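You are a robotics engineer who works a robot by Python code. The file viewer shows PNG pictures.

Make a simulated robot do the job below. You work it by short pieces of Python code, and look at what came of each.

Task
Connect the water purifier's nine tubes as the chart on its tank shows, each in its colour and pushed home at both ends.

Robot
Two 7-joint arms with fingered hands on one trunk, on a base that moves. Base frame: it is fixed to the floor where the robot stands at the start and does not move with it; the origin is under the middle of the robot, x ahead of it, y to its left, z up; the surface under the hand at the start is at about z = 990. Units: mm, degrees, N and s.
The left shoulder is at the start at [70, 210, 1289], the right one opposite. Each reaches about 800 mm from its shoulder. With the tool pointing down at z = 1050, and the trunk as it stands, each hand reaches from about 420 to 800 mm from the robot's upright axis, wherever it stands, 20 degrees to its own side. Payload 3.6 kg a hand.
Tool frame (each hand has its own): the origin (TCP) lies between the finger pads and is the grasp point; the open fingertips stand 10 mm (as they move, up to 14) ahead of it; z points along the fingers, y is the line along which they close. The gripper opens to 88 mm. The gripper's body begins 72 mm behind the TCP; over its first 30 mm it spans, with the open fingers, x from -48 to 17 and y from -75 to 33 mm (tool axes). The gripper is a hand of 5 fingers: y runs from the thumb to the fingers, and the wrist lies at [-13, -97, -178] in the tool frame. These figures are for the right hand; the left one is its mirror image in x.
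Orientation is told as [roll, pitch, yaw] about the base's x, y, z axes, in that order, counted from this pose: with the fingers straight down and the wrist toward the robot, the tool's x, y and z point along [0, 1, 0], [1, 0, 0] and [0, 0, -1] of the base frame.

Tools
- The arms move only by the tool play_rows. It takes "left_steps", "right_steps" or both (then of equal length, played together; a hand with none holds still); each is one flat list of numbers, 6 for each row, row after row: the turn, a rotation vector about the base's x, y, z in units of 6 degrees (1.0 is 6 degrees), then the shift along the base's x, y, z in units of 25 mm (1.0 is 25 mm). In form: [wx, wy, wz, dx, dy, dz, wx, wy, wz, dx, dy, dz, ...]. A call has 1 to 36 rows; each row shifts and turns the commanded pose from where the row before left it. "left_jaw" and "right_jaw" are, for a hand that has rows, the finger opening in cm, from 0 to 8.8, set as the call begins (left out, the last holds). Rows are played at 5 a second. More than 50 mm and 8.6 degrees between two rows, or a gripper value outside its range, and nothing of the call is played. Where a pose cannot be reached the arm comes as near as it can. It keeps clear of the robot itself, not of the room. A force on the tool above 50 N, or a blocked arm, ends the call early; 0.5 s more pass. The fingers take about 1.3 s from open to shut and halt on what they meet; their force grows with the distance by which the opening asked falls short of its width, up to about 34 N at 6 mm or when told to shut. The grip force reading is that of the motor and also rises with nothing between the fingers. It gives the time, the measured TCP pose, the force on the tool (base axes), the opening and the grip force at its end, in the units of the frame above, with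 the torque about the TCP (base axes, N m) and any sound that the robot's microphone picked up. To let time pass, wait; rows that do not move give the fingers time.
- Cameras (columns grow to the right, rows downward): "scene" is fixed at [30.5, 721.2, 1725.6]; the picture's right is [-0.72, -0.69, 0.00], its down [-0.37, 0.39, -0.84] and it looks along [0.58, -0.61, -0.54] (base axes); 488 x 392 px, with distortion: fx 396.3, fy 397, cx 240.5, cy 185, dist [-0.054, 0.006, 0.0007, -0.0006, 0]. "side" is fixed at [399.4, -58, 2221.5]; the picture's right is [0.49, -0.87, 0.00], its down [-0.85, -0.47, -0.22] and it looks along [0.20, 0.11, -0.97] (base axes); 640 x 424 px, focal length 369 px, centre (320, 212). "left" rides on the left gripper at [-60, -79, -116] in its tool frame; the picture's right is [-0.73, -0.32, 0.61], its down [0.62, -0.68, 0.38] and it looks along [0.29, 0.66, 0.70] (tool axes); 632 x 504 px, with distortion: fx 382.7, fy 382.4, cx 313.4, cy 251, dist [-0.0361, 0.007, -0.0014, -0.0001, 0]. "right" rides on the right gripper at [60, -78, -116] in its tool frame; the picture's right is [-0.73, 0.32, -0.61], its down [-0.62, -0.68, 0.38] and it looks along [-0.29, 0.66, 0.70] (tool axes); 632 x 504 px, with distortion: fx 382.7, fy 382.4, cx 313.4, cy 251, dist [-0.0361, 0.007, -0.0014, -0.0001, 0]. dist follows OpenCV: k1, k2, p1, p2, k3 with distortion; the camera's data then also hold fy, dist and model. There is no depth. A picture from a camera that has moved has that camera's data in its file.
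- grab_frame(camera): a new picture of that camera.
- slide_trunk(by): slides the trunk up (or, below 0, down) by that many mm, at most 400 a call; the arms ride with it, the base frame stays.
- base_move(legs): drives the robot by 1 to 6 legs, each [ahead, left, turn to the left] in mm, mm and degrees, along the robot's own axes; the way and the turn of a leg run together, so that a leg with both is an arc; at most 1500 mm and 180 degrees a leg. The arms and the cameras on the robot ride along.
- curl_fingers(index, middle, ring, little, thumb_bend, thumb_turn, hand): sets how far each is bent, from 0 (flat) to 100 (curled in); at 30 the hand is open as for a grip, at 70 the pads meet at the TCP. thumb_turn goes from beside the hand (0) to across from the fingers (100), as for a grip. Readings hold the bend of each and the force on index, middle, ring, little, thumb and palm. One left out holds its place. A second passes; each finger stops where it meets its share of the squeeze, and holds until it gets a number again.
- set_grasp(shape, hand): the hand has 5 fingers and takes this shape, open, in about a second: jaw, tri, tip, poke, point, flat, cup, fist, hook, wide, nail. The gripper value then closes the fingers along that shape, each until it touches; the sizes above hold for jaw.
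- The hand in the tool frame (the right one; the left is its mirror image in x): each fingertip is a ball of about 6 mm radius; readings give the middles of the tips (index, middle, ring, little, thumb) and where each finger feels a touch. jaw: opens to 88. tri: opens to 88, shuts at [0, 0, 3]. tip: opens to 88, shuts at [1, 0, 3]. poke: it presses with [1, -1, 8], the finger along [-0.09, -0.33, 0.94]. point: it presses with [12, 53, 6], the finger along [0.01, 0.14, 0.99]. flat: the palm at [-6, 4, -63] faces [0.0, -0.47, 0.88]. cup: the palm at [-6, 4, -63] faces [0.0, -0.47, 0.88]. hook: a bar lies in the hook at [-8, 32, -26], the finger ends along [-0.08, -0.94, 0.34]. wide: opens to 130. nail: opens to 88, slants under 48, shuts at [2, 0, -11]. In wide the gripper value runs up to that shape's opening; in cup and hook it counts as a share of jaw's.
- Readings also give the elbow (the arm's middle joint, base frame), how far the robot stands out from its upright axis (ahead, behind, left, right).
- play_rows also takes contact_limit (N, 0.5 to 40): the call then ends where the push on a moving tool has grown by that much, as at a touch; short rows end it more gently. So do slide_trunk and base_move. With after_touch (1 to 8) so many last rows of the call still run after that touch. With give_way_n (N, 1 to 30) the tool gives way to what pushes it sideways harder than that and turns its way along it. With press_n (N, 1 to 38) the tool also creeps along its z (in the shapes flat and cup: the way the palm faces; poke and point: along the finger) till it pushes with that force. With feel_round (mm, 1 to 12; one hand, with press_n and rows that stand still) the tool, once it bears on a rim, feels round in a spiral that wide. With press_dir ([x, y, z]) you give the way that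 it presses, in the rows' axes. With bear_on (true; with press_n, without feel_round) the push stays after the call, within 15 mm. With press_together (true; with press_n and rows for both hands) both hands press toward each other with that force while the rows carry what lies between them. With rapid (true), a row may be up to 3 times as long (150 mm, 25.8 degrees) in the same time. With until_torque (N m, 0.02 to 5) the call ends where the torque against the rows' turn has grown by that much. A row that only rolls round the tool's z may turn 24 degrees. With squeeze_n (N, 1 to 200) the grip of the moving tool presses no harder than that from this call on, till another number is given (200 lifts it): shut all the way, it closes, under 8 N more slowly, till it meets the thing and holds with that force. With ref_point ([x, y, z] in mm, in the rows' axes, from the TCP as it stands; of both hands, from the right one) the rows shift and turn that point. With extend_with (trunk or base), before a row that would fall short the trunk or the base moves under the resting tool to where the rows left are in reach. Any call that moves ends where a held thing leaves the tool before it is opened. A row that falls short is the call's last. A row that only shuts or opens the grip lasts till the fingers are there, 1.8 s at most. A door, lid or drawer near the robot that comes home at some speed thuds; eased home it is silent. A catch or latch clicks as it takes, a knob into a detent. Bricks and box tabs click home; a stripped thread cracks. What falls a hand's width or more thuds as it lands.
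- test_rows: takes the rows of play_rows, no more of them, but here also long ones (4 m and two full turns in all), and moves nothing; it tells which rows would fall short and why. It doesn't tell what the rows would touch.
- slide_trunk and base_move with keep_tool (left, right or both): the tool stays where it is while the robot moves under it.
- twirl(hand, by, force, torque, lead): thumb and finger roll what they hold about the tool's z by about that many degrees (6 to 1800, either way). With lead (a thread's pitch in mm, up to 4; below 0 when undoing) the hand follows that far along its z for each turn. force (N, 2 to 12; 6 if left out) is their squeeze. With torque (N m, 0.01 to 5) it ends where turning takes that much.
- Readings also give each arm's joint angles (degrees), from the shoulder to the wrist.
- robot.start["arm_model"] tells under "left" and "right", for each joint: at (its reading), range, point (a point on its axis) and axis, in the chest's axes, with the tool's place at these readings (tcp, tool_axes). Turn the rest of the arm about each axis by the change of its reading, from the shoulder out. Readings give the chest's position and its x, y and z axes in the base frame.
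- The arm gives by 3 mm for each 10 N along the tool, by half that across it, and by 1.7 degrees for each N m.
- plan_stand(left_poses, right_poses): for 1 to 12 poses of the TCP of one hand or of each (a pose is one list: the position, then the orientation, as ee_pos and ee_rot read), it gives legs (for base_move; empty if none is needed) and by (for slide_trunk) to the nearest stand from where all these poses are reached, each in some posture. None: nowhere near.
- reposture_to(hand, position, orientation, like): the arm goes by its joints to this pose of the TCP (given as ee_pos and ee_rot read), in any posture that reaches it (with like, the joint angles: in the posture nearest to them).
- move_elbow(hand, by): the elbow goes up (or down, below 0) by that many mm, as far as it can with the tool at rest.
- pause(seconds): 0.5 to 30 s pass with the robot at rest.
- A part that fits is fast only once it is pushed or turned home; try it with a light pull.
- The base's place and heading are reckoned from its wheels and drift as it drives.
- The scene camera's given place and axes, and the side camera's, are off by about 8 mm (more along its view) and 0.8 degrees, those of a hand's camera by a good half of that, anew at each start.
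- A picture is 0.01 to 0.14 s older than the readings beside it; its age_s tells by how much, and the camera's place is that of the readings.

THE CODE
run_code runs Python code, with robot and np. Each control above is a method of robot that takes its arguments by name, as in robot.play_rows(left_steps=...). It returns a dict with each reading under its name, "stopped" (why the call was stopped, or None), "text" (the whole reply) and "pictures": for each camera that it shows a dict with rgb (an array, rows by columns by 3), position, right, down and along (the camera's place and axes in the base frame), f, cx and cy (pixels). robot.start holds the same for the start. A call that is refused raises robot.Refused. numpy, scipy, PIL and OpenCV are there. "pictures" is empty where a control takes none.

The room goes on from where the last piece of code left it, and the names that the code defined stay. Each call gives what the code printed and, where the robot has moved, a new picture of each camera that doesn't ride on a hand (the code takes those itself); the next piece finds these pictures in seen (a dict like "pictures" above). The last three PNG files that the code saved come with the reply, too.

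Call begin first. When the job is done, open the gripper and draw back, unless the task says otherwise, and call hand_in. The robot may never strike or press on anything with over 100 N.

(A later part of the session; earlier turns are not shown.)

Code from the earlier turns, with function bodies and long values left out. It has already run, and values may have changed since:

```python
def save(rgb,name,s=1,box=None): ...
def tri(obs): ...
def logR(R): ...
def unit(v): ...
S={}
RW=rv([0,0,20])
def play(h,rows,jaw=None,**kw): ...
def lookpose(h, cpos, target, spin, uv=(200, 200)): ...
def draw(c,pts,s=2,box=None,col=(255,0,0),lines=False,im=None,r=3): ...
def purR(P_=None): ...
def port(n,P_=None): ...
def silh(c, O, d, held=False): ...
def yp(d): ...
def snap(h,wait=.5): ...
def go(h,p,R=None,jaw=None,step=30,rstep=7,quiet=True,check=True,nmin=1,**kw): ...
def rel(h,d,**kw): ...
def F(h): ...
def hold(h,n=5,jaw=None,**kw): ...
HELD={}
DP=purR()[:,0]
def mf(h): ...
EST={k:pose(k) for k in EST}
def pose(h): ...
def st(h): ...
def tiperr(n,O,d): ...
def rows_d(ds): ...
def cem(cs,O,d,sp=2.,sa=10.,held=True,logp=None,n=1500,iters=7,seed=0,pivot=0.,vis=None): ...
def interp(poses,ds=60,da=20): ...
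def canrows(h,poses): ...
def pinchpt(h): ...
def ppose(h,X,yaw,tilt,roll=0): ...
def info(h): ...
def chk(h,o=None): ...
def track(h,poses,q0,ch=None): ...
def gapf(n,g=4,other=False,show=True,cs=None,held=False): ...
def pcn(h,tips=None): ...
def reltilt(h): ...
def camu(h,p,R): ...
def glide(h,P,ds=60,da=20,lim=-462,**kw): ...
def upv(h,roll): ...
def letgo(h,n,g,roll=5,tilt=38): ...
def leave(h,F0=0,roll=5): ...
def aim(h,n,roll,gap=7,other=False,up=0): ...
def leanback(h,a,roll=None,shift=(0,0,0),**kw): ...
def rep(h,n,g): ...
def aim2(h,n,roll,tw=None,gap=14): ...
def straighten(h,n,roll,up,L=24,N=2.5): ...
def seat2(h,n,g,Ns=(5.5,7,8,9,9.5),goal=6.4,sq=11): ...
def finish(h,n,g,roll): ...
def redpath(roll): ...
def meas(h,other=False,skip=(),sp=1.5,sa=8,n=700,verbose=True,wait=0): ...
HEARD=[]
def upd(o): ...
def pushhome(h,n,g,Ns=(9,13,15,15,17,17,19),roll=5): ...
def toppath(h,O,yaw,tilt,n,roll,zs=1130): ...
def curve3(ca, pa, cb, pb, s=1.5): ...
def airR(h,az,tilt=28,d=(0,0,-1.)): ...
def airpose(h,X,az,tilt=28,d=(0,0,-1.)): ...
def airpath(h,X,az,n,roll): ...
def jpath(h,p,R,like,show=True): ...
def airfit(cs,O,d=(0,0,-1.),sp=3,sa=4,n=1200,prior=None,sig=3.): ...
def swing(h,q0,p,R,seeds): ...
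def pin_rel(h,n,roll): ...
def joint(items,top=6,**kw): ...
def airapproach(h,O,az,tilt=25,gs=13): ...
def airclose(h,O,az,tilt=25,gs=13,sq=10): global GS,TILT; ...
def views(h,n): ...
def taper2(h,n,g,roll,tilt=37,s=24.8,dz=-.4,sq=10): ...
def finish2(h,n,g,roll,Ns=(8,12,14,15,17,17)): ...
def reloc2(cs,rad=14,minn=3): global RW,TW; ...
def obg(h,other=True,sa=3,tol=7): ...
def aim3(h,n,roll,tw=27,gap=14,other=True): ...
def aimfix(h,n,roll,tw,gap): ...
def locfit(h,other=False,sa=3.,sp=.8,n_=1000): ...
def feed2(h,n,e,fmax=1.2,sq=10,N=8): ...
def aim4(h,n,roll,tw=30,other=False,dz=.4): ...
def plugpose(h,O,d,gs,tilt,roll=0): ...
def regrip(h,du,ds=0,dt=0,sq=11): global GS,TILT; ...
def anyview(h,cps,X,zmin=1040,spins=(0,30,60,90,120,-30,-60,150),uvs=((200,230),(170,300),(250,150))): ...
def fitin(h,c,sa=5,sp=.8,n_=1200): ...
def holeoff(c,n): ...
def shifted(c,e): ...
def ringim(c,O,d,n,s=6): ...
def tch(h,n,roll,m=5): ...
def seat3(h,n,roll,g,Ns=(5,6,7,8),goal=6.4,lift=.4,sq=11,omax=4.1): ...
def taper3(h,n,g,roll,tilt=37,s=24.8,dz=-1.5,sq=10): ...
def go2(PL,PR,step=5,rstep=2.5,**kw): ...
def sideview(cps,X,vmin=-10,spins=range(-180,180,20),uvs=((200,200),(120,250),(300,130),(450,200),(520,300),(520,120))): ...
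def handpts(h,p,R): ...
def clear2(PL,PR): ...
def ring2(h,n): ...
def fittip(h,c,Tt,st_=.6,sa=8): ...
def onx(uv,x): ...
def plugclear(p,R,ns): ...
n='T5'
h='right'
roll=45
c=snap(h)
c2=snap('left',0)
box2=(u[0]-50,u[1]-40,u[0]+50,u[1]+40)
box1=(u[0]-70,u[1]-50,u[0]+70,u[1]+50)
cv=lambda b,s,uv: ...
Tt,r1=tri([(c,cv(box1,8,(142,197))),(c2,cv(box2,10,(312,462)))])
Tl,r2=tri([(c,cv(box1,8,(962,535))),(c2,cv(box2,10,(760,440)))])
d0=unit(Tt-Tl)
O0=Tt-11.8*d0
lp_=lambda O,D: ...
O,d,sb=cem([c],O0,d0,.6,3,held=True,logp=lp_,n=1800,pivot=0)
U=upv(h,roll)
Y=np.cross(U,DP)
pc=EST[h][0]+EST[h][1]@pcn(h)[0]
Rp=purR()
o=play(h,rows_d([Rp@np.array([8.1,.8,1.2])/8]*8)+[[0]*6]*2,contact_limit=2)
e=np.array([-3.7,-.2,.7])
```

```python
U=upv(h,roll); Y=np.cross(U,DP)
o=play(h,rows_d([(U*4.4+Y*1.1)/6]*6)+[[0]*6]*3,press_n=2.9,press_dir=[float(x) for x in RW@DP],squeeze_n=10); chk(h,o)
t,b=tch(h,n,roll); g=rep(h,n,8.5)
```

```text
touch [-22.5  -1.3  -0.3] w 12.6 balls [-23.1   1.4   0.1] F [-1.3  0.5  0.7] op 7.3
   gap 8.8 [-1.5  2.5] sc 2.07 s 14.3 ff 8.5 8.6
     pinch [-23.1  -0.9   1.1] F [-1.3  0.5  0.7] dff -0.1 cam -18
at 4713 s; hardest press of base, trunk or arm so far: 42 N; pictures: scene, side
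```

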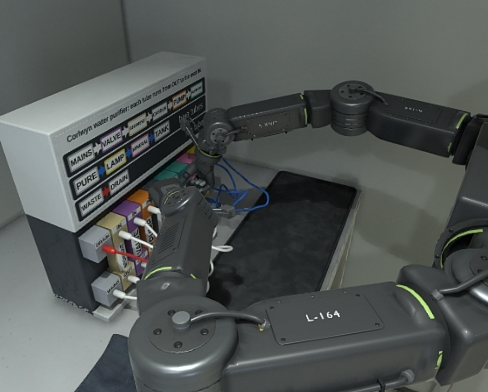

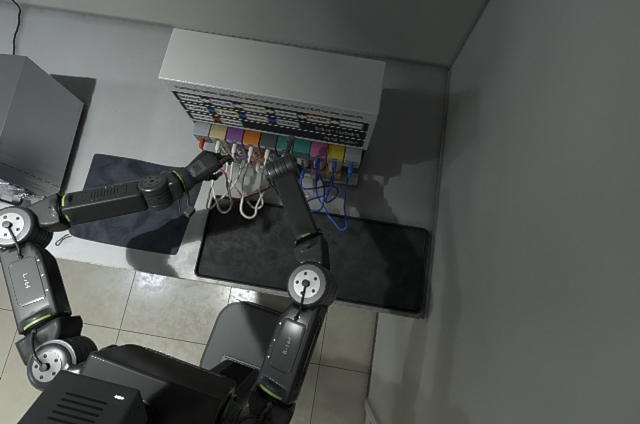

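```python
g=seat3(h,n,roll,g,Ns=(4.5,5.5,6.5),lift=1.1); info(h)
```

```text
wig adv 2.3 F [-4.  -0.7 -0.6] []
   touch [-20.6  -0.2  -1.6] w 13.7 balls [-21.6   3.3  -0.9] F [-4.7 -0.  -0.4] op 7.6
   gap 8.0 [0.5 3.1] sc 2.06 s 13.6 ff 9.3 8.9
     pinch [-21.6  -3.    1.7] F [-4.7 -0.  -0.4] dff 0.4 cam -17
   wig adv 0.4 F [-4.4  0.4 -0.2] []
   touch [-19.6  -0.7  -0.2] w 14.3 balls [-19.7   3.   -0.1] F [-5.1 -0.3 -0.2] op 7.1
   gap 6.4 [-1.4  1.7] sc 2.18 s 13.3 ff 9.9 9.6
     pinch [-19.7  -2.2   2.1] F [-5.1 -0.3 -0.2] dff 0.3 cam -15
   bend [74.0, 100.0] [50.0, 100.0] I [4.5, 8.9, -9.9] M [-7.7, -2.2, -49.6] T [1.6, -11.7, -10.9] ff [9.9, 0.1, 9.6] touch [[2.1, 6.0, -6.5], [0.9, -8.4, -6.7]]
at 4722 s; hardest press of base, trunk or arm so far: 42 N; pictures: scene, side
```

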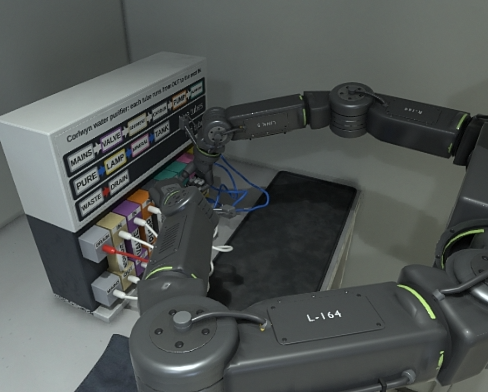

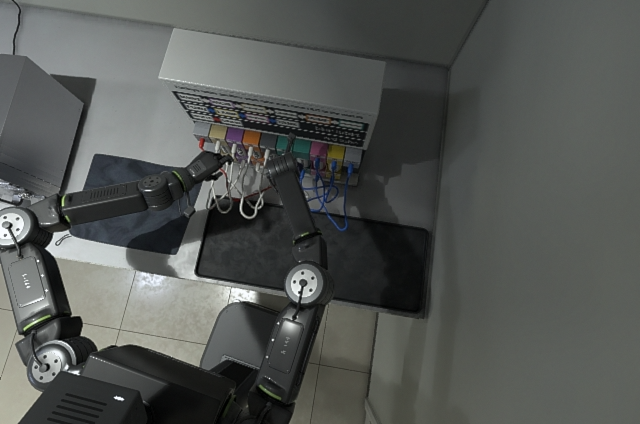

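```python
g=letgo(h,n,g,roll); print(np.round(mf(h),1))
c=snap(h,0); c2=snap('left',0); save(c['rgb'],'a.png',2,(120,150,480,460)); save(c2['rgb'],'b.png',4,(340,130,560,300))
```

```text
gap 6.0 [-1.5  2.9] sc 2.16 s 31.9 ff 0.0 0.0
[-0.  -0.1 -0.6]
at 4730 s; hardest press of base, trunk or arm so far: 42 N; pictures: scene, side, a.png, b.png
```

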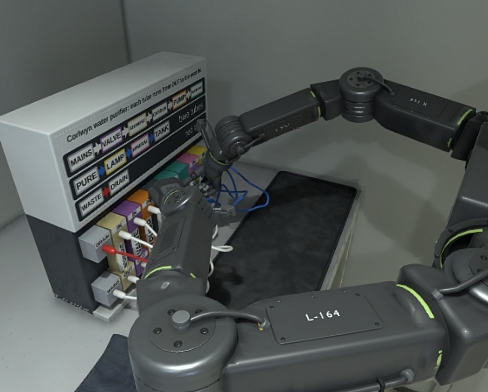

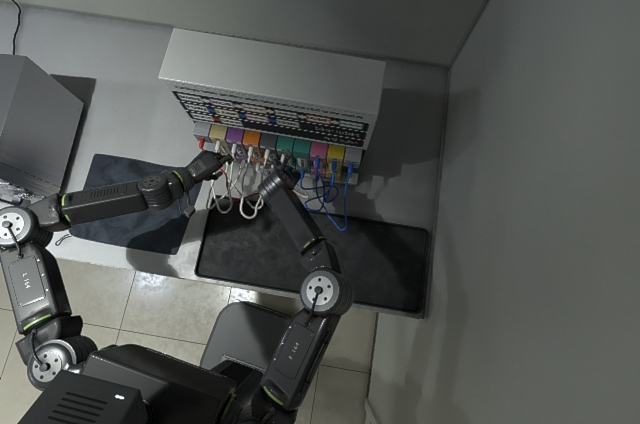

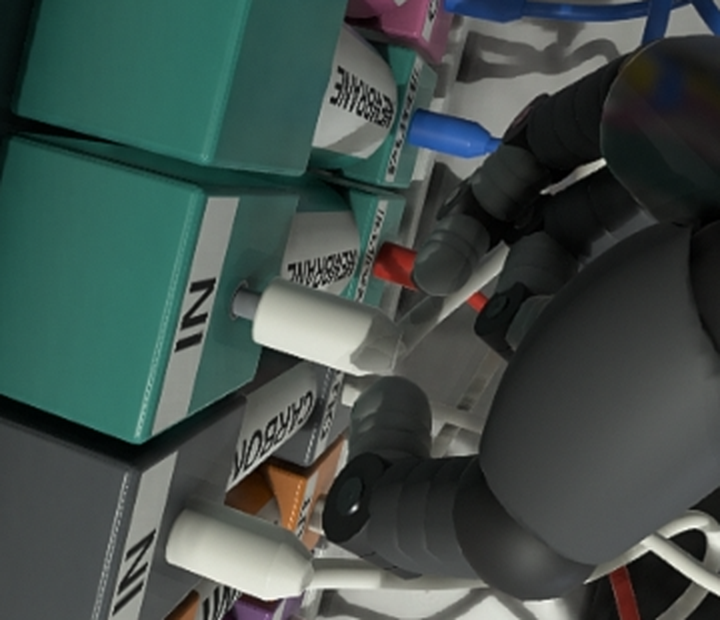

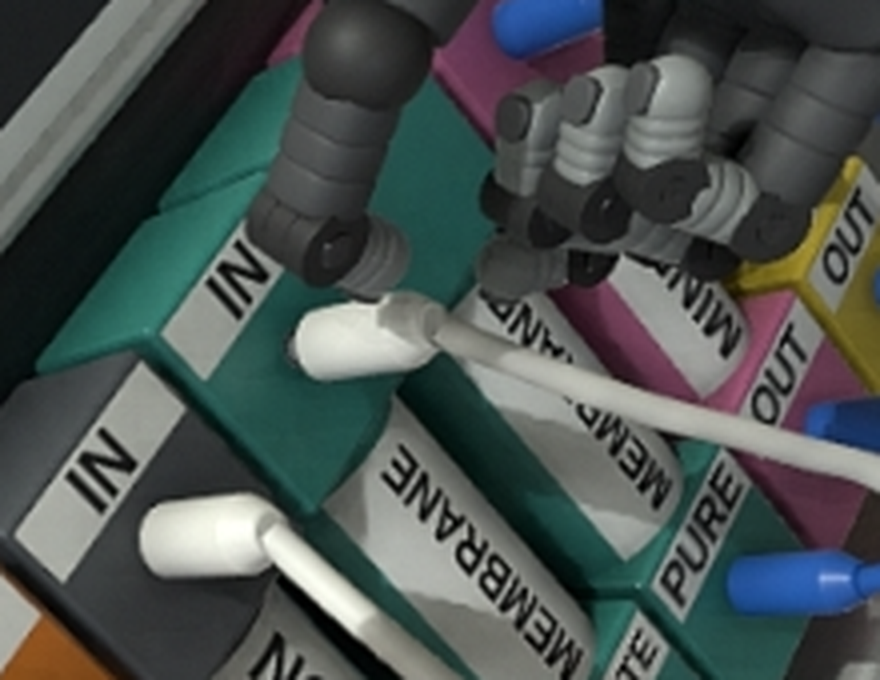

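```python
roll=28; U=upv(h,roll); p,R=ppose(h,port(n)-DP*(g+30),-1.4,38,roll); print(clear2(EST['left'],(p,R)))
o=go(h,p+9*U,R,step=4,rstep=3,contact_limit=3); print(o['stopped']); hold(h,2); g=gapf(n,g)
F0,t,b=taper3(h,n,g,roll,dz=-1.8)
c=snap(h,0); save(c['rgb'],'a.png',2,(120,150,480,460))
```

```text
(56, 3, 19)
None
   gap 6.1 [-0.4  2.6] sc 1.97 s 29.6 ff 0.0 0.1
   touch [-25.6  -1.3  -1.1] w 12.1 balls [-29.4  -1.4  -1.4] F [-3.7 -3.5 -0.3] op 4.5
   off -0.09999999999999987 [14.6, 0.0, 0.0, 0.1, 8.3] [-3.8 -2.9 -0.3]
at 4739 s; hardest press of base, trunk or arm so far: 42 N; pictures: scene, side, a.png
```

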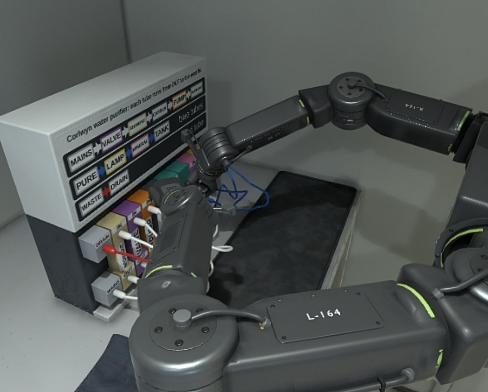

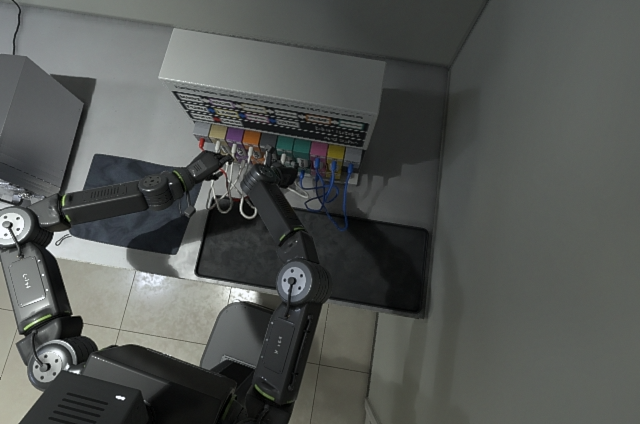

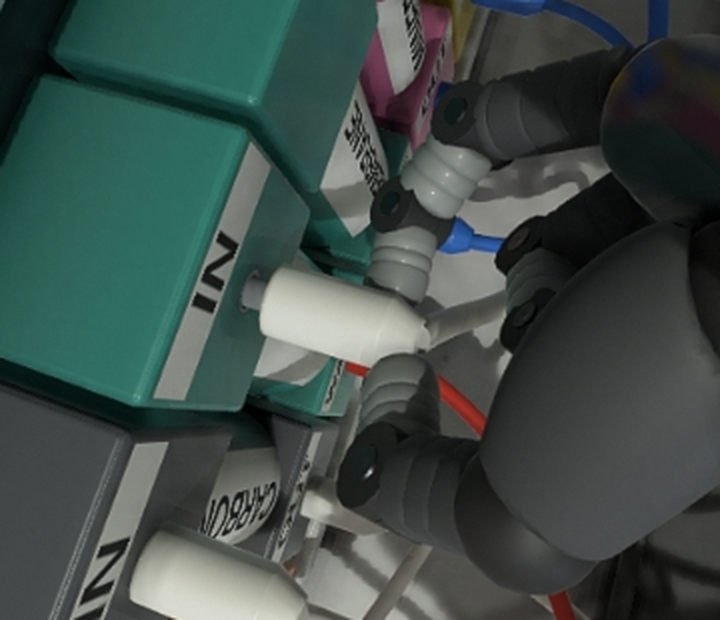

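```python
info(h); hold(h,5,jaw=2.0); info(h); g=gapf(n,5.); print(np.round(purR().T@(pinchpt(h)-port(n)),1))
F0,t,b=taper3(h,n,g,roll,dz=-1.5); info(h)
c=snap(h,0); save(c['rgb'],'a.png',2,(120,150,480,460))
```

```text
bend [74.0, 100.0] [50.0, 100.0] I [9.6, 7.1, -9.0] M [-6.4, -1.7, -50.1] T [1.7, -12.5, -10.4] ff [14.6, 0.0, 8.3] touch [[12.2, 3.0, -5.6], [4.7, -8.9, -9.8]]
   bend [71.0, 93.0] [50.0, 100.0] I [1.8, 15.9, -10.3] M [-7.6, -2.6, -39.5] T [2.6, -15.9, -10.9] ff [0.1, 0.0, 0.0] touch []
   gap 5.7 [1.3 2.6] sc 1.96 s 26.5 ff 0.1 0.0
[-32.1  -2.3  -3.1]
   touch [-26.4  -1.2  -0.2] w 12.2 balls [-29.8  -0.3   0.5] F [-2.8 -1.1 -0.2] op 5.5
   off 0.8999999999999999 [12.0, 0.1, 0.1, 0.1, 8.3] [-2.9 -0.8 -0.2]
   bend [74.0, 100.0] [50.0, 100.0] I [6.4, 7.0, -10.0] M [-6.8, -2.4, -48.9] T [2.3, -12.6, -10.7] ff [12.0, 0.1, 8.3] touch [[8.1, 3.9, -7.3], [5.2, -8.4, -8.0]]
at 4750 s; hardest press of base, trunk or arm so far: 42 N; pictures: scene, side, a.png
```

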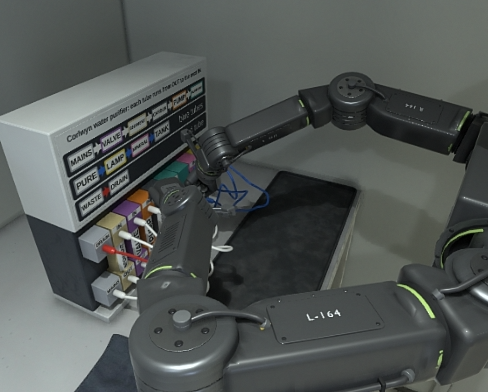

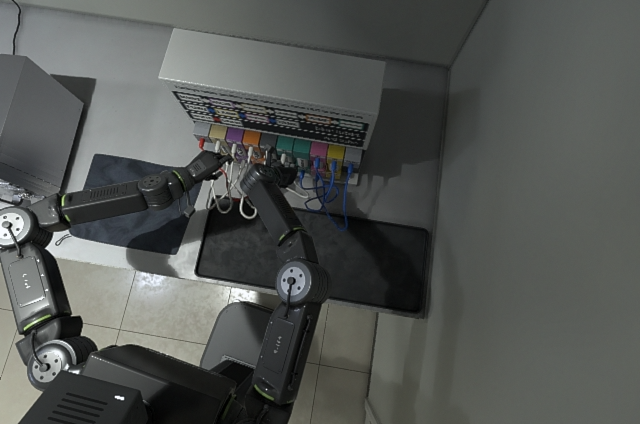

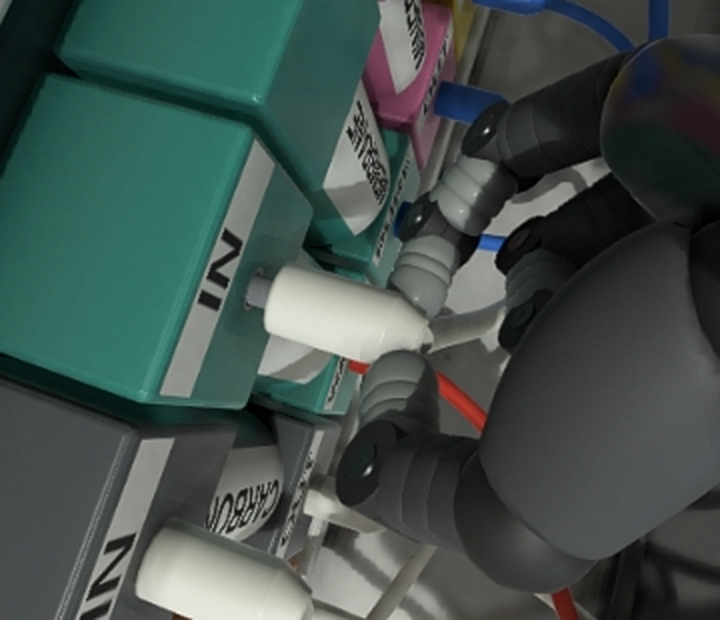

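```python
U=upv(h,roll); Y=np.cross(U,DP)
o=play(h,rows_d([(U*1.0-Y*.3)/3]*3)+[[0]*6]*3,press_n=4,press_dir=[float(x) for x in RW@DP],squeeze_n=11); chk(h,o); t,b=tch(h,n,roll)
g=gapf(n,g-.5,held=True)
g,ok=pushhome(h,n,g,Ns=(8,12,14,15,17)); print(HEARD[-2:]); info(h)
```

```text
touch [-27.1  -1.   -0.8] w 10.9 balls [-30.5  -0.1  -0.5] F [-3.3 -0.8 -0.7] op 5.4
   gap 5.6 [2.  0.2] sc 2.00 s 24.9 ff 12.6 8.9
   wig adv 4.9 F [-7.2 -0.7 -0.1] []
   gap 4.6 [1.1 0.5] sc 1.89 s 25.6 ff 12.1 9.9
   wig adv 0.9 F [-11.7  -1.2   0.1] []
   gap 3.6 [-0.   0.2] sc 2.01 s 24.9 ff 14.4 11.1
HEARD snap
   wig adv 4.7 F [-11.8  -1.2  -0.3] []
   gap -0.2 [-0.2  0.1] sc 1.94 s 24.6 ff 14.6 11.1
HOME T5 gap -0.2
['snap', 'snap']
   bend [75.0, 100.0] [50.0, 100.0] I [2.6, 7.0, -9.9] M [-6.8, -2.4, -48.9] T [-1.0, -11.1, -12.1] ff [14.6, 0.0, 11.1] touch [[4.5, 4.2, -10.6], [0.6, -7.6, -10.5]]
at 4763 s; hardest press of base, trunk or arm so far: 42 N; pictures: scene, side
```

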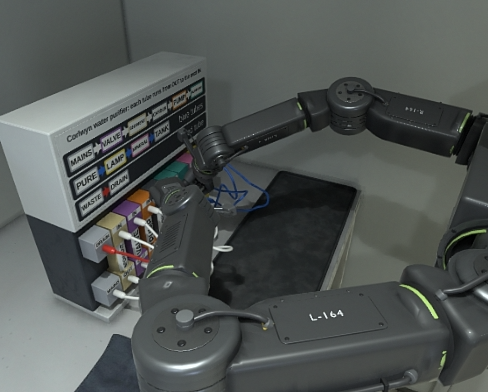

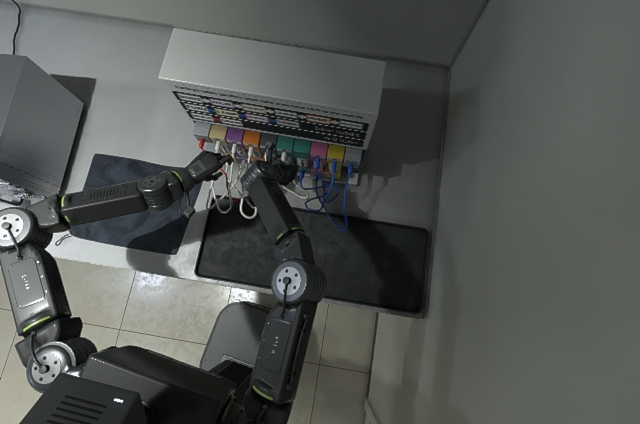

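```python
leave(h,F0,roll); hold(h,3); print(np.round(mf(h),1))
for m in ('T5','T4','B4','B5','B6','B7'):
    print(m,end=''); 
    try: gapf(m,0.,show=False)
    except Exception as e: print(e)
c=snap(h,0); save(c['rgb'],'a.png',1.8); c2=snap('left',0); save(c2['rgb'],'b.png',1.8)
EST['left']=pose('left'); o=rel('left',[-110,40,70],step=15,contact_limit=4); print(o['stopped'])
```

```text
[-0.3 -0.3  0.2]
T5   gap -0.0 [ 0.  -0.2] sc 1.80 s 36.0 ff 0.0 0.0
T4   gap 0.1 [-1.3  3.9] sc 2.08 s 35.9 ff 0.0 0.0
B4   gap -0.1 [0.1 2.5] sc 1.52 s 36.1 ff 0.0 0.0
B5   gap 1.1 [-1.5  1.9] sc 1.37 s 34.9 ff 0.0 0.0
B6   gap -0.2 [-1.8 -2.2] sc 1.73 s 36.2 ff 0.0 0.0
B7   gap -0.1 [ 0.4 -0.2] sc 1.90 s 36.1 ff 0.0 0.0
None
at 4775 s; hardest press of base, trunk or arm so far: 42 N; pictures: scene, side, a.png, b.png
```

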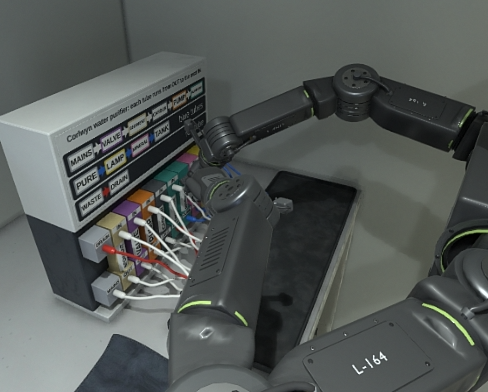

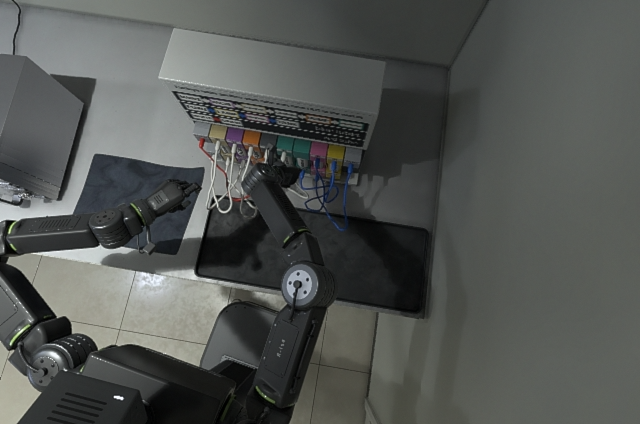

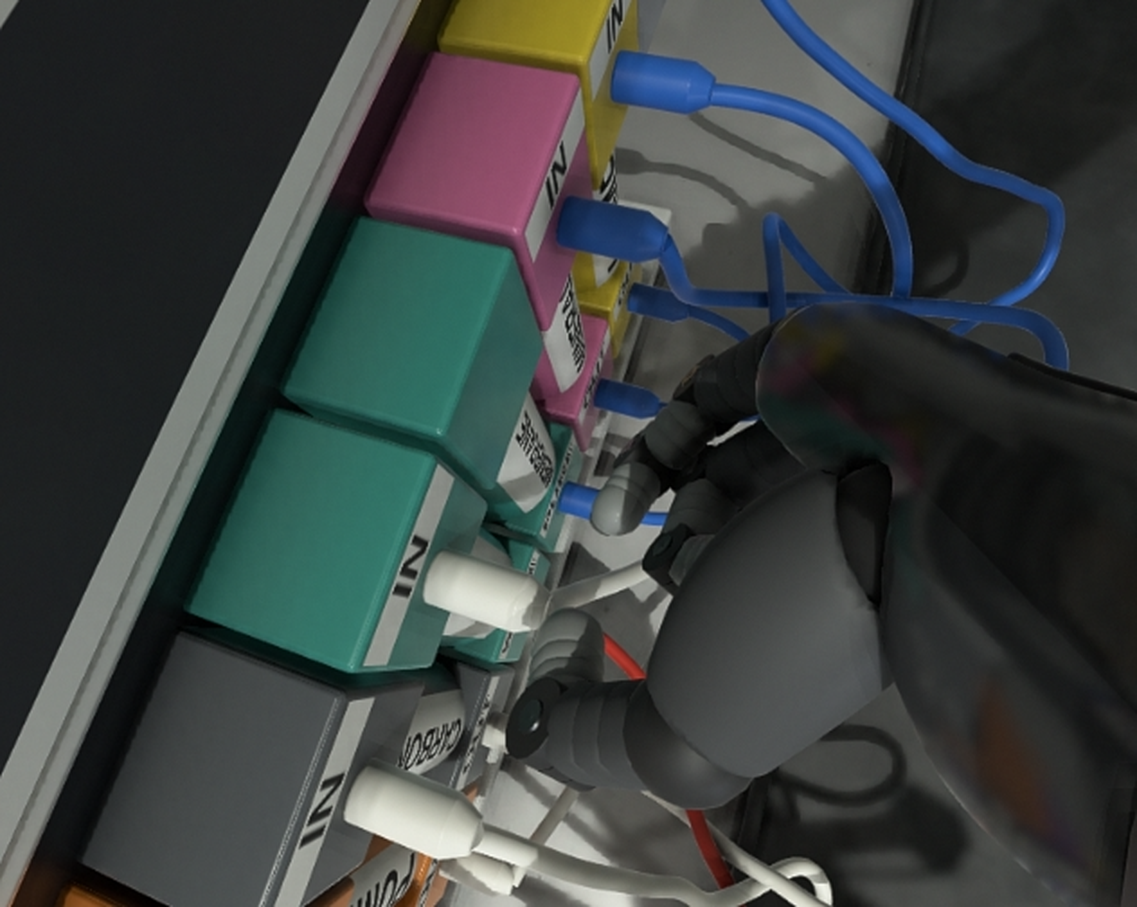

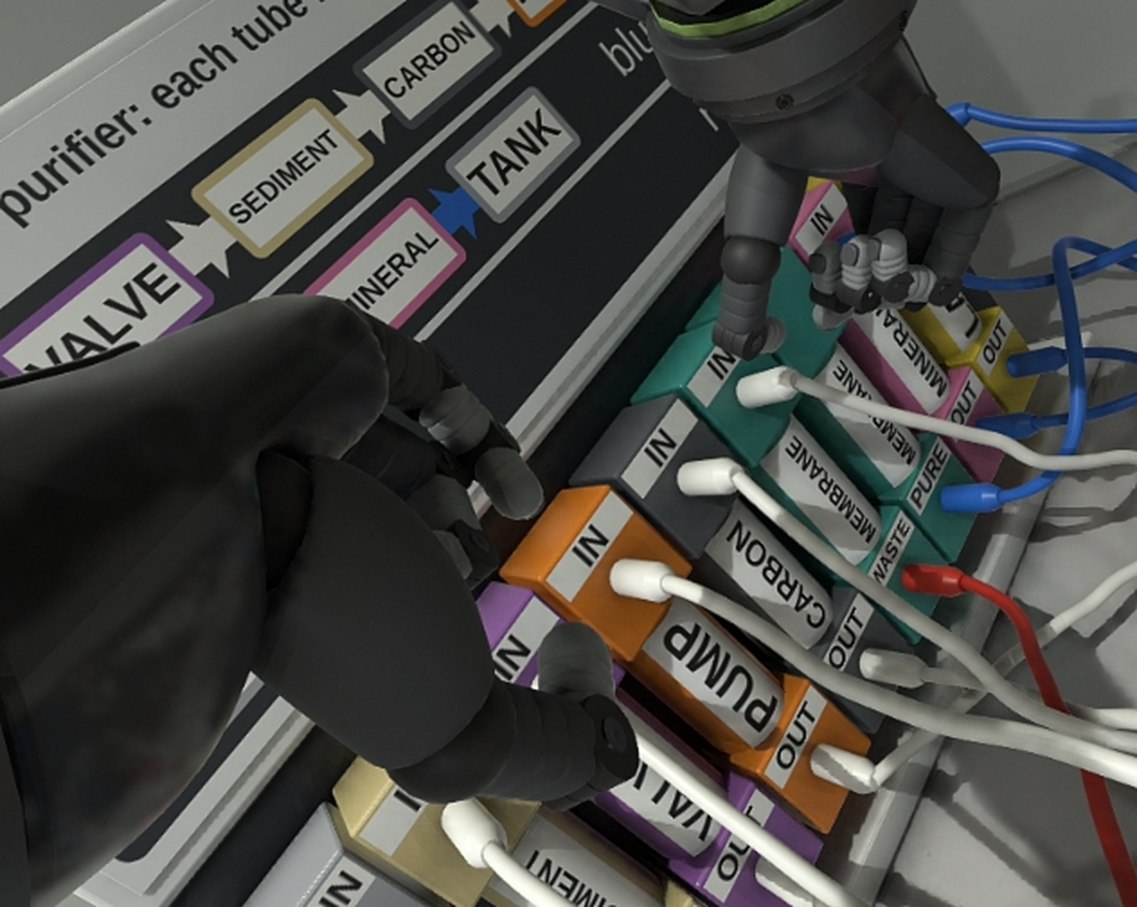

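```python
o=rel('right',[-10,0,30],step=8,contact_limit=4); print(o['stopped'])
PLa=ppose('left',[420,330,1340],-110,0); print(canrows('left',[PLa])); glide('left',[PLa],lim=-2000); st('left')
def spose(v,roll=30,tilt=35): return ppose('right',port('T5')-DP*55+purR()[:,1]*(v+30)+[0,0,55],-1.4,tilt,roll)
for v in (-180,-100,20,80,140,190):
    P=spose(v); w,Q,E=track('right',interp([EST['right'],P]),S['right_joint angles']); print(v,np.round(w),clear2(EST['left'],P),round(camu('right',*P)),canrows('right',[P])[0])
```

```text
None
(False, 'left hand would fall short: row 3, 4, 5 (row 3: joint 4 at its end (1 is at the shoulder); short by 11.0 mm and 2.0 degrees; the last pose is in reach with the trunk moved by -50.0 mm; with extend_with the robot looks for a place from which the rows are in reach)')
Traceback (most recent call last):
  File "code614", line 2, in <module>
    PLa=ppose('left',[420,330,1340],-110,0); print(canrows('left',[PLa])); glide('left',[PLa],lim=-2000); st('left')
                                                                           ~~~~~^^^^^^^^^^^^^^^^^^^^^^^^
  File "code187", line 11, in glide
    if not ok: raise RuntimeError(t[:200])
               ^^^^^^^^^^^^^^^^^^^^^^^^^^^
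RuntimeError: left hand would fall short: row 3, 4, 5 (row 3: joint 4 at its end (1 is at the shoulder); short by 11.0 mm and 2.0 degrees; the last pose is in reach with the trunk moved by -50.0 mm; with extend_wit
at 4777 s; hardest press of base, trunk or arm so far: 42 N; pictures: scene, side
```

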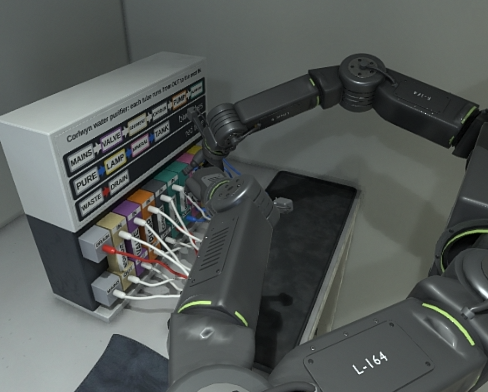

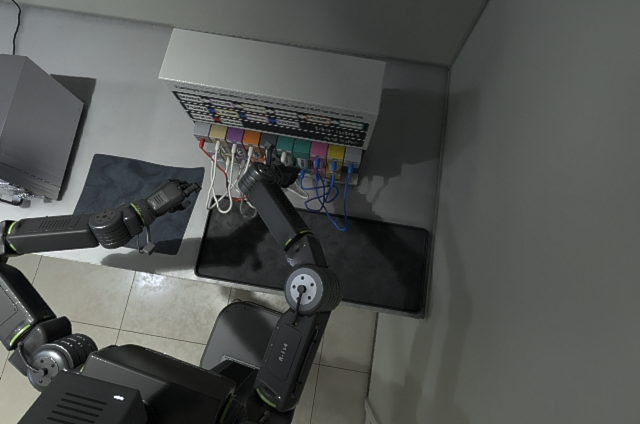

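```python
st('left'); pl,Rl=pose('left'); EST['left']=(pl,Rl)
def spose(v,roll=30,tilt=35): return ppose('right',port('T5')-DP*55+purR()[:,1]*(v+30)+[0,0,55],-1.4,tilt,roll)
for dl in ([-20,130,-20],[-40,170,-60],[0,180,0],[-60,120,-80]):
    P=(pl+dl,Rl); w,Q,E=track('left',interp([EST['left'],P]),S['left_joint angles']); print(dl,np.round(w),np.round(E[-1,0]),canrows('left',[P])[0],[clear2(P,spose(v))[0] for v in (80,140,190)])
for v in (-180,-100,20,80,140,190):
    P=spose(v); w,Q,E=track('right',interp([EST['right'],P]),S['right_joint angles']); print(v,np.round(w),round(camu('right',*P)),canrows('right',[P])[0])
```

```text
left p [ 551.38  151.54 1318.4 ] q [ 101.   68.  -97.  134. -139.   41. -119.] elb [ 326.  548. 1426.] F [-0.25  0.19  0.4 ] open 29.8 grip 0.0
[-20, 130, -20] [8.] [ 198.  606. 1405.] True [114, 62, 28]
[-40, 170, -60] [-1.] [ 164.  606. 1458.] True [169, 121, 84]
[0, 180, 0] [-26.] [ 185.  606. 1437.] False [153, 95, 48]
[-60, 120, -80] [-1.] [ 180.  608. 1404.] True [146, 105, 81]
-180 [17.] -68 True
-100 [17.] -68 True
20 [15.] -68 True
80 [13.] -68 True
140 [1.] -68 False
190 [-58.] -68 False
at 4777 s; hardest press of base, trunk or arm so far: 42 N; pictures: scene, side
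```

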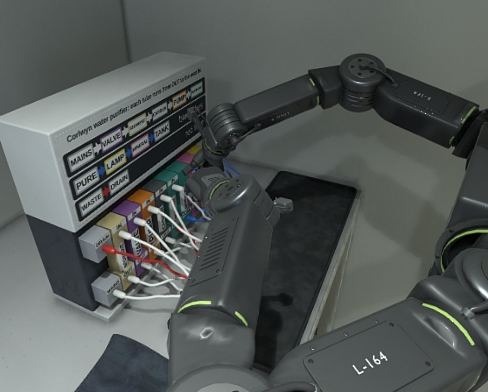

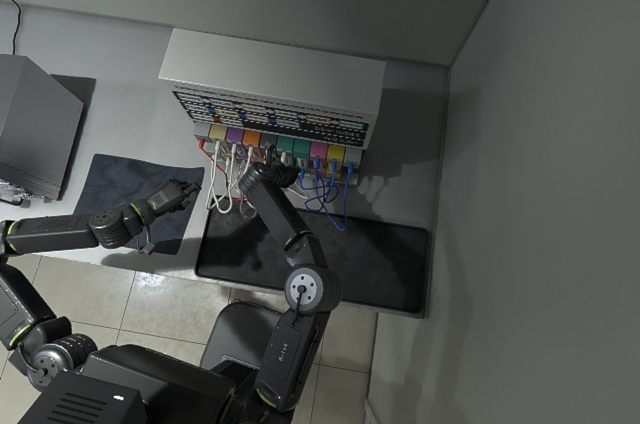

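```python
o=rel('left',[-20,130,-20],step=15,contact_limit=4); print(o['stopped']); st('left')
h='right'; GAP={}
def survey(v,ms,name,roll=30):
    P=spose(v,roll); assert canrows('right',[P])[0]; o=go('right',*P,step=12,rstep=3,contact_limit=3); print('v',v,o['stopped']); hold('right',3)
    for m in ms:
        print(m,end=''); GAP.setdefault(m,[]).append(round(float(gapf(m,0.,show=False)),1))
    c=snap('right',0); save(c['rgb'],name,2.4,(100,0,460,504)); return c
survey(25,['T5','T4','T3','B5','B4','B3','B2','B6'],'a.png')
survey(105,['T3','T2','T1','B3','B2','B1','B0','B4'],'b.png',roll=20)
```

```text
None
left p [ 531.73  281.45 1296.6 ] q [ 100.   95.  -99.  135. -109.   26. -160.] elb [ 195.  606. 1399.] F [ 0.69 -0.14  0.9 ] open 29.8 grip 0.0
v 25 None
T5   gap -0.2 [-0.2 -1.6] sc 2.27 s 53.8 ff 0.1 0.0
T4   gap -0.0 [ 0.3 -0.6] sc 2.24 s 53.7 ff 0.1 0.0
T3   gap 0.2 [0.3 2. ] sc 2.18 s 53.4 ff 0.1 0.0
B5   gap -0.2 [-2.3 -2.9] sc 2.15 s 53.9 ff 0.1 0.0
B4   gap 1.2 [-0.3  1.6] sc 1.43 s 52.5 ff 0.1 0.0
B3   gap -0.1 [ 2.2 -3.7] sc 1.68 s 53.8 ff 0.1 0.0
B2   gap 0.4 [-0.6  1.3] sc 2.04 s 53.2 ff 0.1 0.0
B6   gap -0.2 [ 1.4 -3.3] sc 1.42 s 53.9 ff 0.1 0.0
v 105 None
T3   gap 0.5 [0.9 0.7] sc 2.49 s 54.2 ff 0.0 0.0
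T2   gap 0.3 [-0.   0.6] sc 2.26 s 54.4 ff 0.0 0.0
T1   gap 1.3 [ 2.1 -0.9] sc 1.75 s 53.4 ff 0.0 0.0
B3   gap 0.8 [0.3 2.2] sc 1.71 s 54.0 ff 0.0 0.0
B2   gap 1.0 [-2.1 -0.7] sc 1.98 s 53.7 ff 0.0 0.0
B1   gap 0.5 [ 0.4 -1.8] sc 1.95 s 54.2 ff 0.0 0.0
B0   gap 1.3 [ 1.  -1.1] sc 1.29 s 53.5 ff 0.0 0.0
B4   gap 1.4 [-5.9  0.8] sc 1.30 s 53.4 ff 0.0 0.0
at 4793 s; hardest press of base, trunk or arm so far: 42 N; pictures: scene, side, a.png, b.png
```

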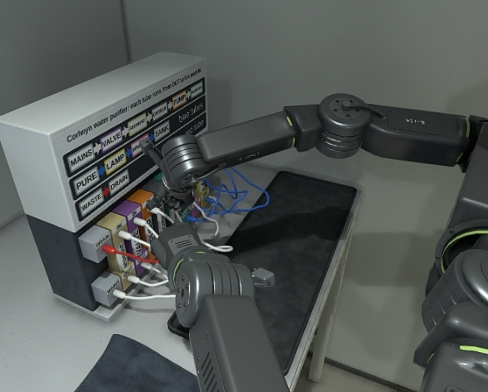

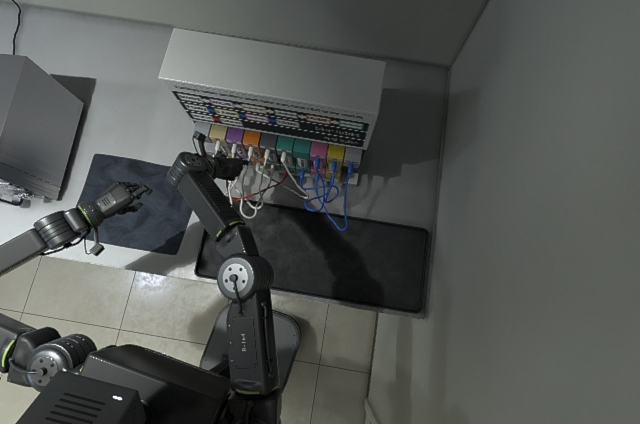

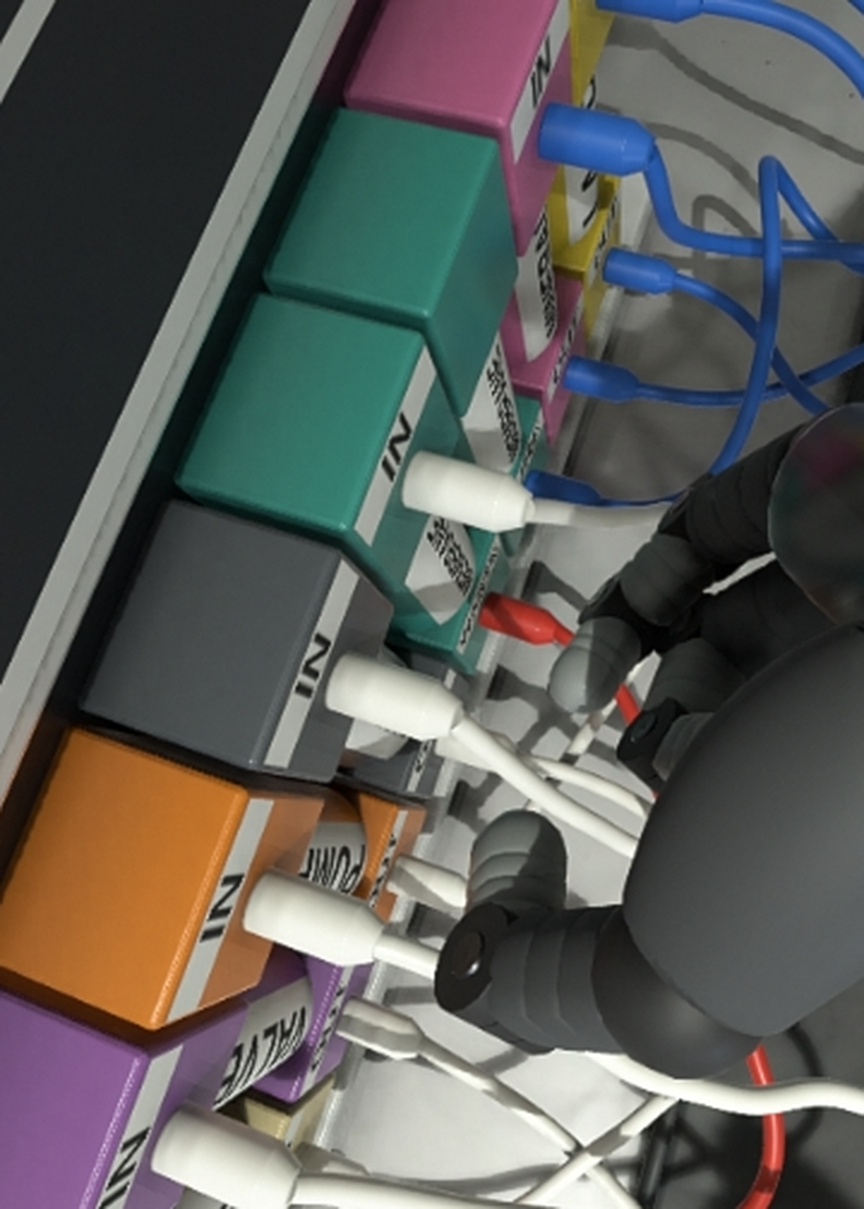

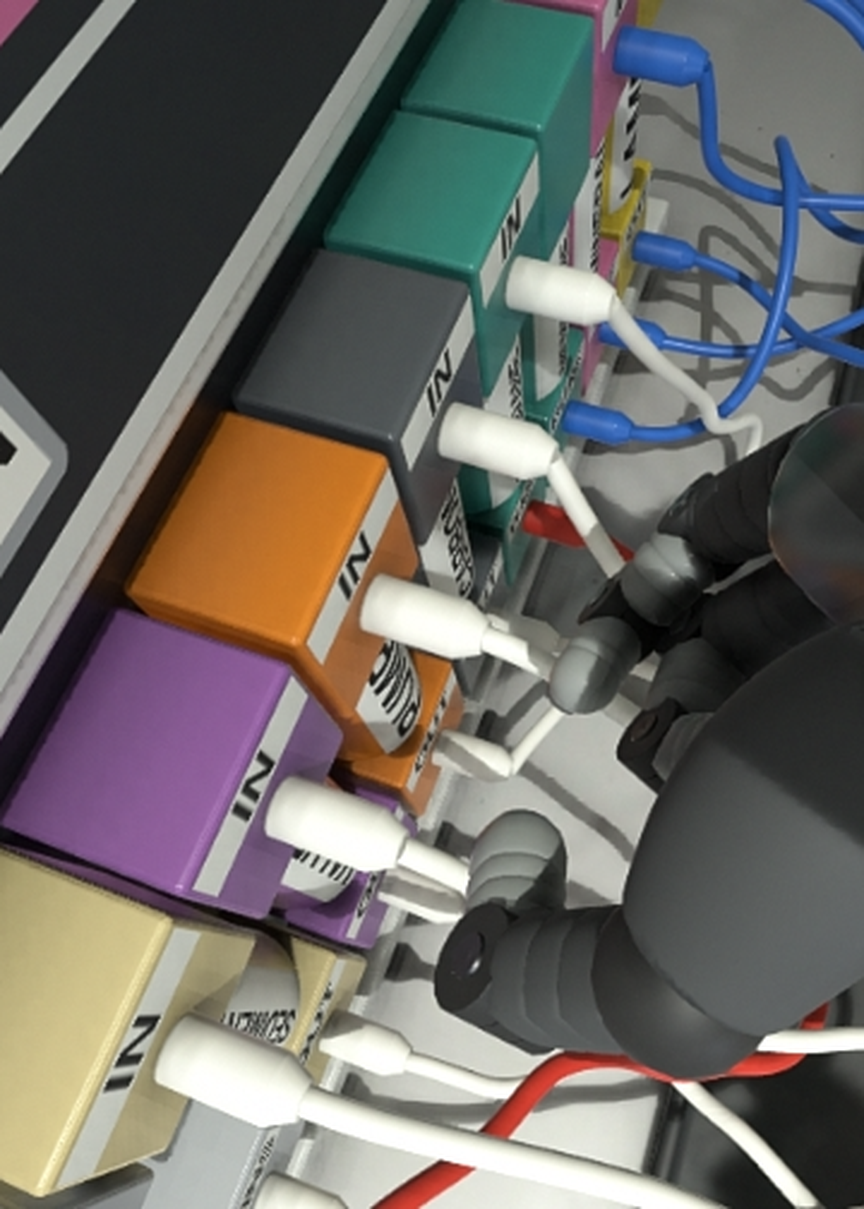

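```python
survey(-20,['T5','T4','B4','B5','B6','B3'],'a.png')
survey(-130,['T7','T8','T9','B6','B7','B8','B5'],'b.png')
o=go('right',*ppose('right',[600,-220,1290],-1.4,30,30),step=20,contact_limit=4); print(o['stopped']); st('right')
X=np.array([745,195,1140.]); cand=[]
for cp in ([715,190,1360],[705,240,1350],[705,150,1360],[690,280,1340],[680,200,1350]):
    for uv in ((200,200),(120,250),(300,130),(450,200),(340,150),(400,120),(200,100),(200,330)):
        for spin in range(-180,180,20):
            p,R=lookpose('left',np.array(cp,float),X,spin,uv=uv); hp,r=handpts('left',p,R)
            if ((hp[:,2]-r<1215)&(hp[:,0]+r>560)&(hp[:,1]-r<260)).any() or (hp[:,0]+r).max()>738 or (hp[:,2]-r).min()<1100: continue
            cand.append((np.linalg.norm(logR(R@EST['left'][1].T))+(715-cp[0])*2,cp,uv,spin,p,R))
cand.sort(key=lambda x:x[0]); print(len(cand)); good=[]
for a_,cp,uv,spin,p,R in cand[:40]:
    w,Q,E=track('left',interp([EST['left'],(p+[-70,0,0],R),(p,R)]),S['left_joint angles'])
    if w[0]>3: good.append((p,R)); print(len(good)-1,round(a_),cp,uv,spin,np.round(p),w,np.round(E[-1,0]),clear2((p,R),EST['right'])[0])
```

```text
v -20 None
T5   gap -0.1 [ 0.7 -1.7] sc 2.12 s 53.6 ff 0.0 0.1
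T4   gap -0.0 [-0.3  0. ] sc 2.15 s 53.5 ff 0.0 0.1
B4   gap -0.1 [2.7 0.3] sc 2.10 s 53.6 ff 0.0 0.1
B5   gap -0.1 [-3.2 -3. ] sc 2.00 s 53.6 ff 0.0 0.1
B6   gap -0.3 [-0.8 -3.7] sc 1.99 s 53.7 ff 0.0 0.1
B3   gap -0.2 [ 1.4 -1.6] sc 1.92 s 53.7 ff 0.0 0.1
v -130 None
T7   gap 0.4 [-0.5  0.7] sc 1.89 s 54.8 ff 0.1 0.2
T8   gap 0.2 [0.5 0. ] sc 2.02 s 55.0 ff 0.1 0.2
T9   gap 0.2 [0.  0.5] sc 1.70 s 55.0 ff 0.1 0.2
B6   gap 0.0 [-0.1 -1.5] sc 2.20 s 55.2 ff 0.1 0.2
B7   gap 1.2 [-0.8  1. ] sc 1.54 s 54.0 ff 0.1 0.2
B8   gap 1.2 [-0.7  0. ] sc 2.11 s 54.0 ff 0.1 0.2
B5   gap -0.1 [-1.7 -0.1] sc 2.28 s 55.3 ff 0.1 0.2
None
right p [ 603.93 -214.52 1281.  ] q [ 113.   47. -112.   96.  -99.   71.  -30.] elb [ 250. -349. 1483.] F [-1.65 -0.16 -0.9 ] open 22.5 grip 0.0
9
at 4812 s; hardest press of base, trunk or arm so far: 42 N; pictures: scene, side, a.png, b.png
```

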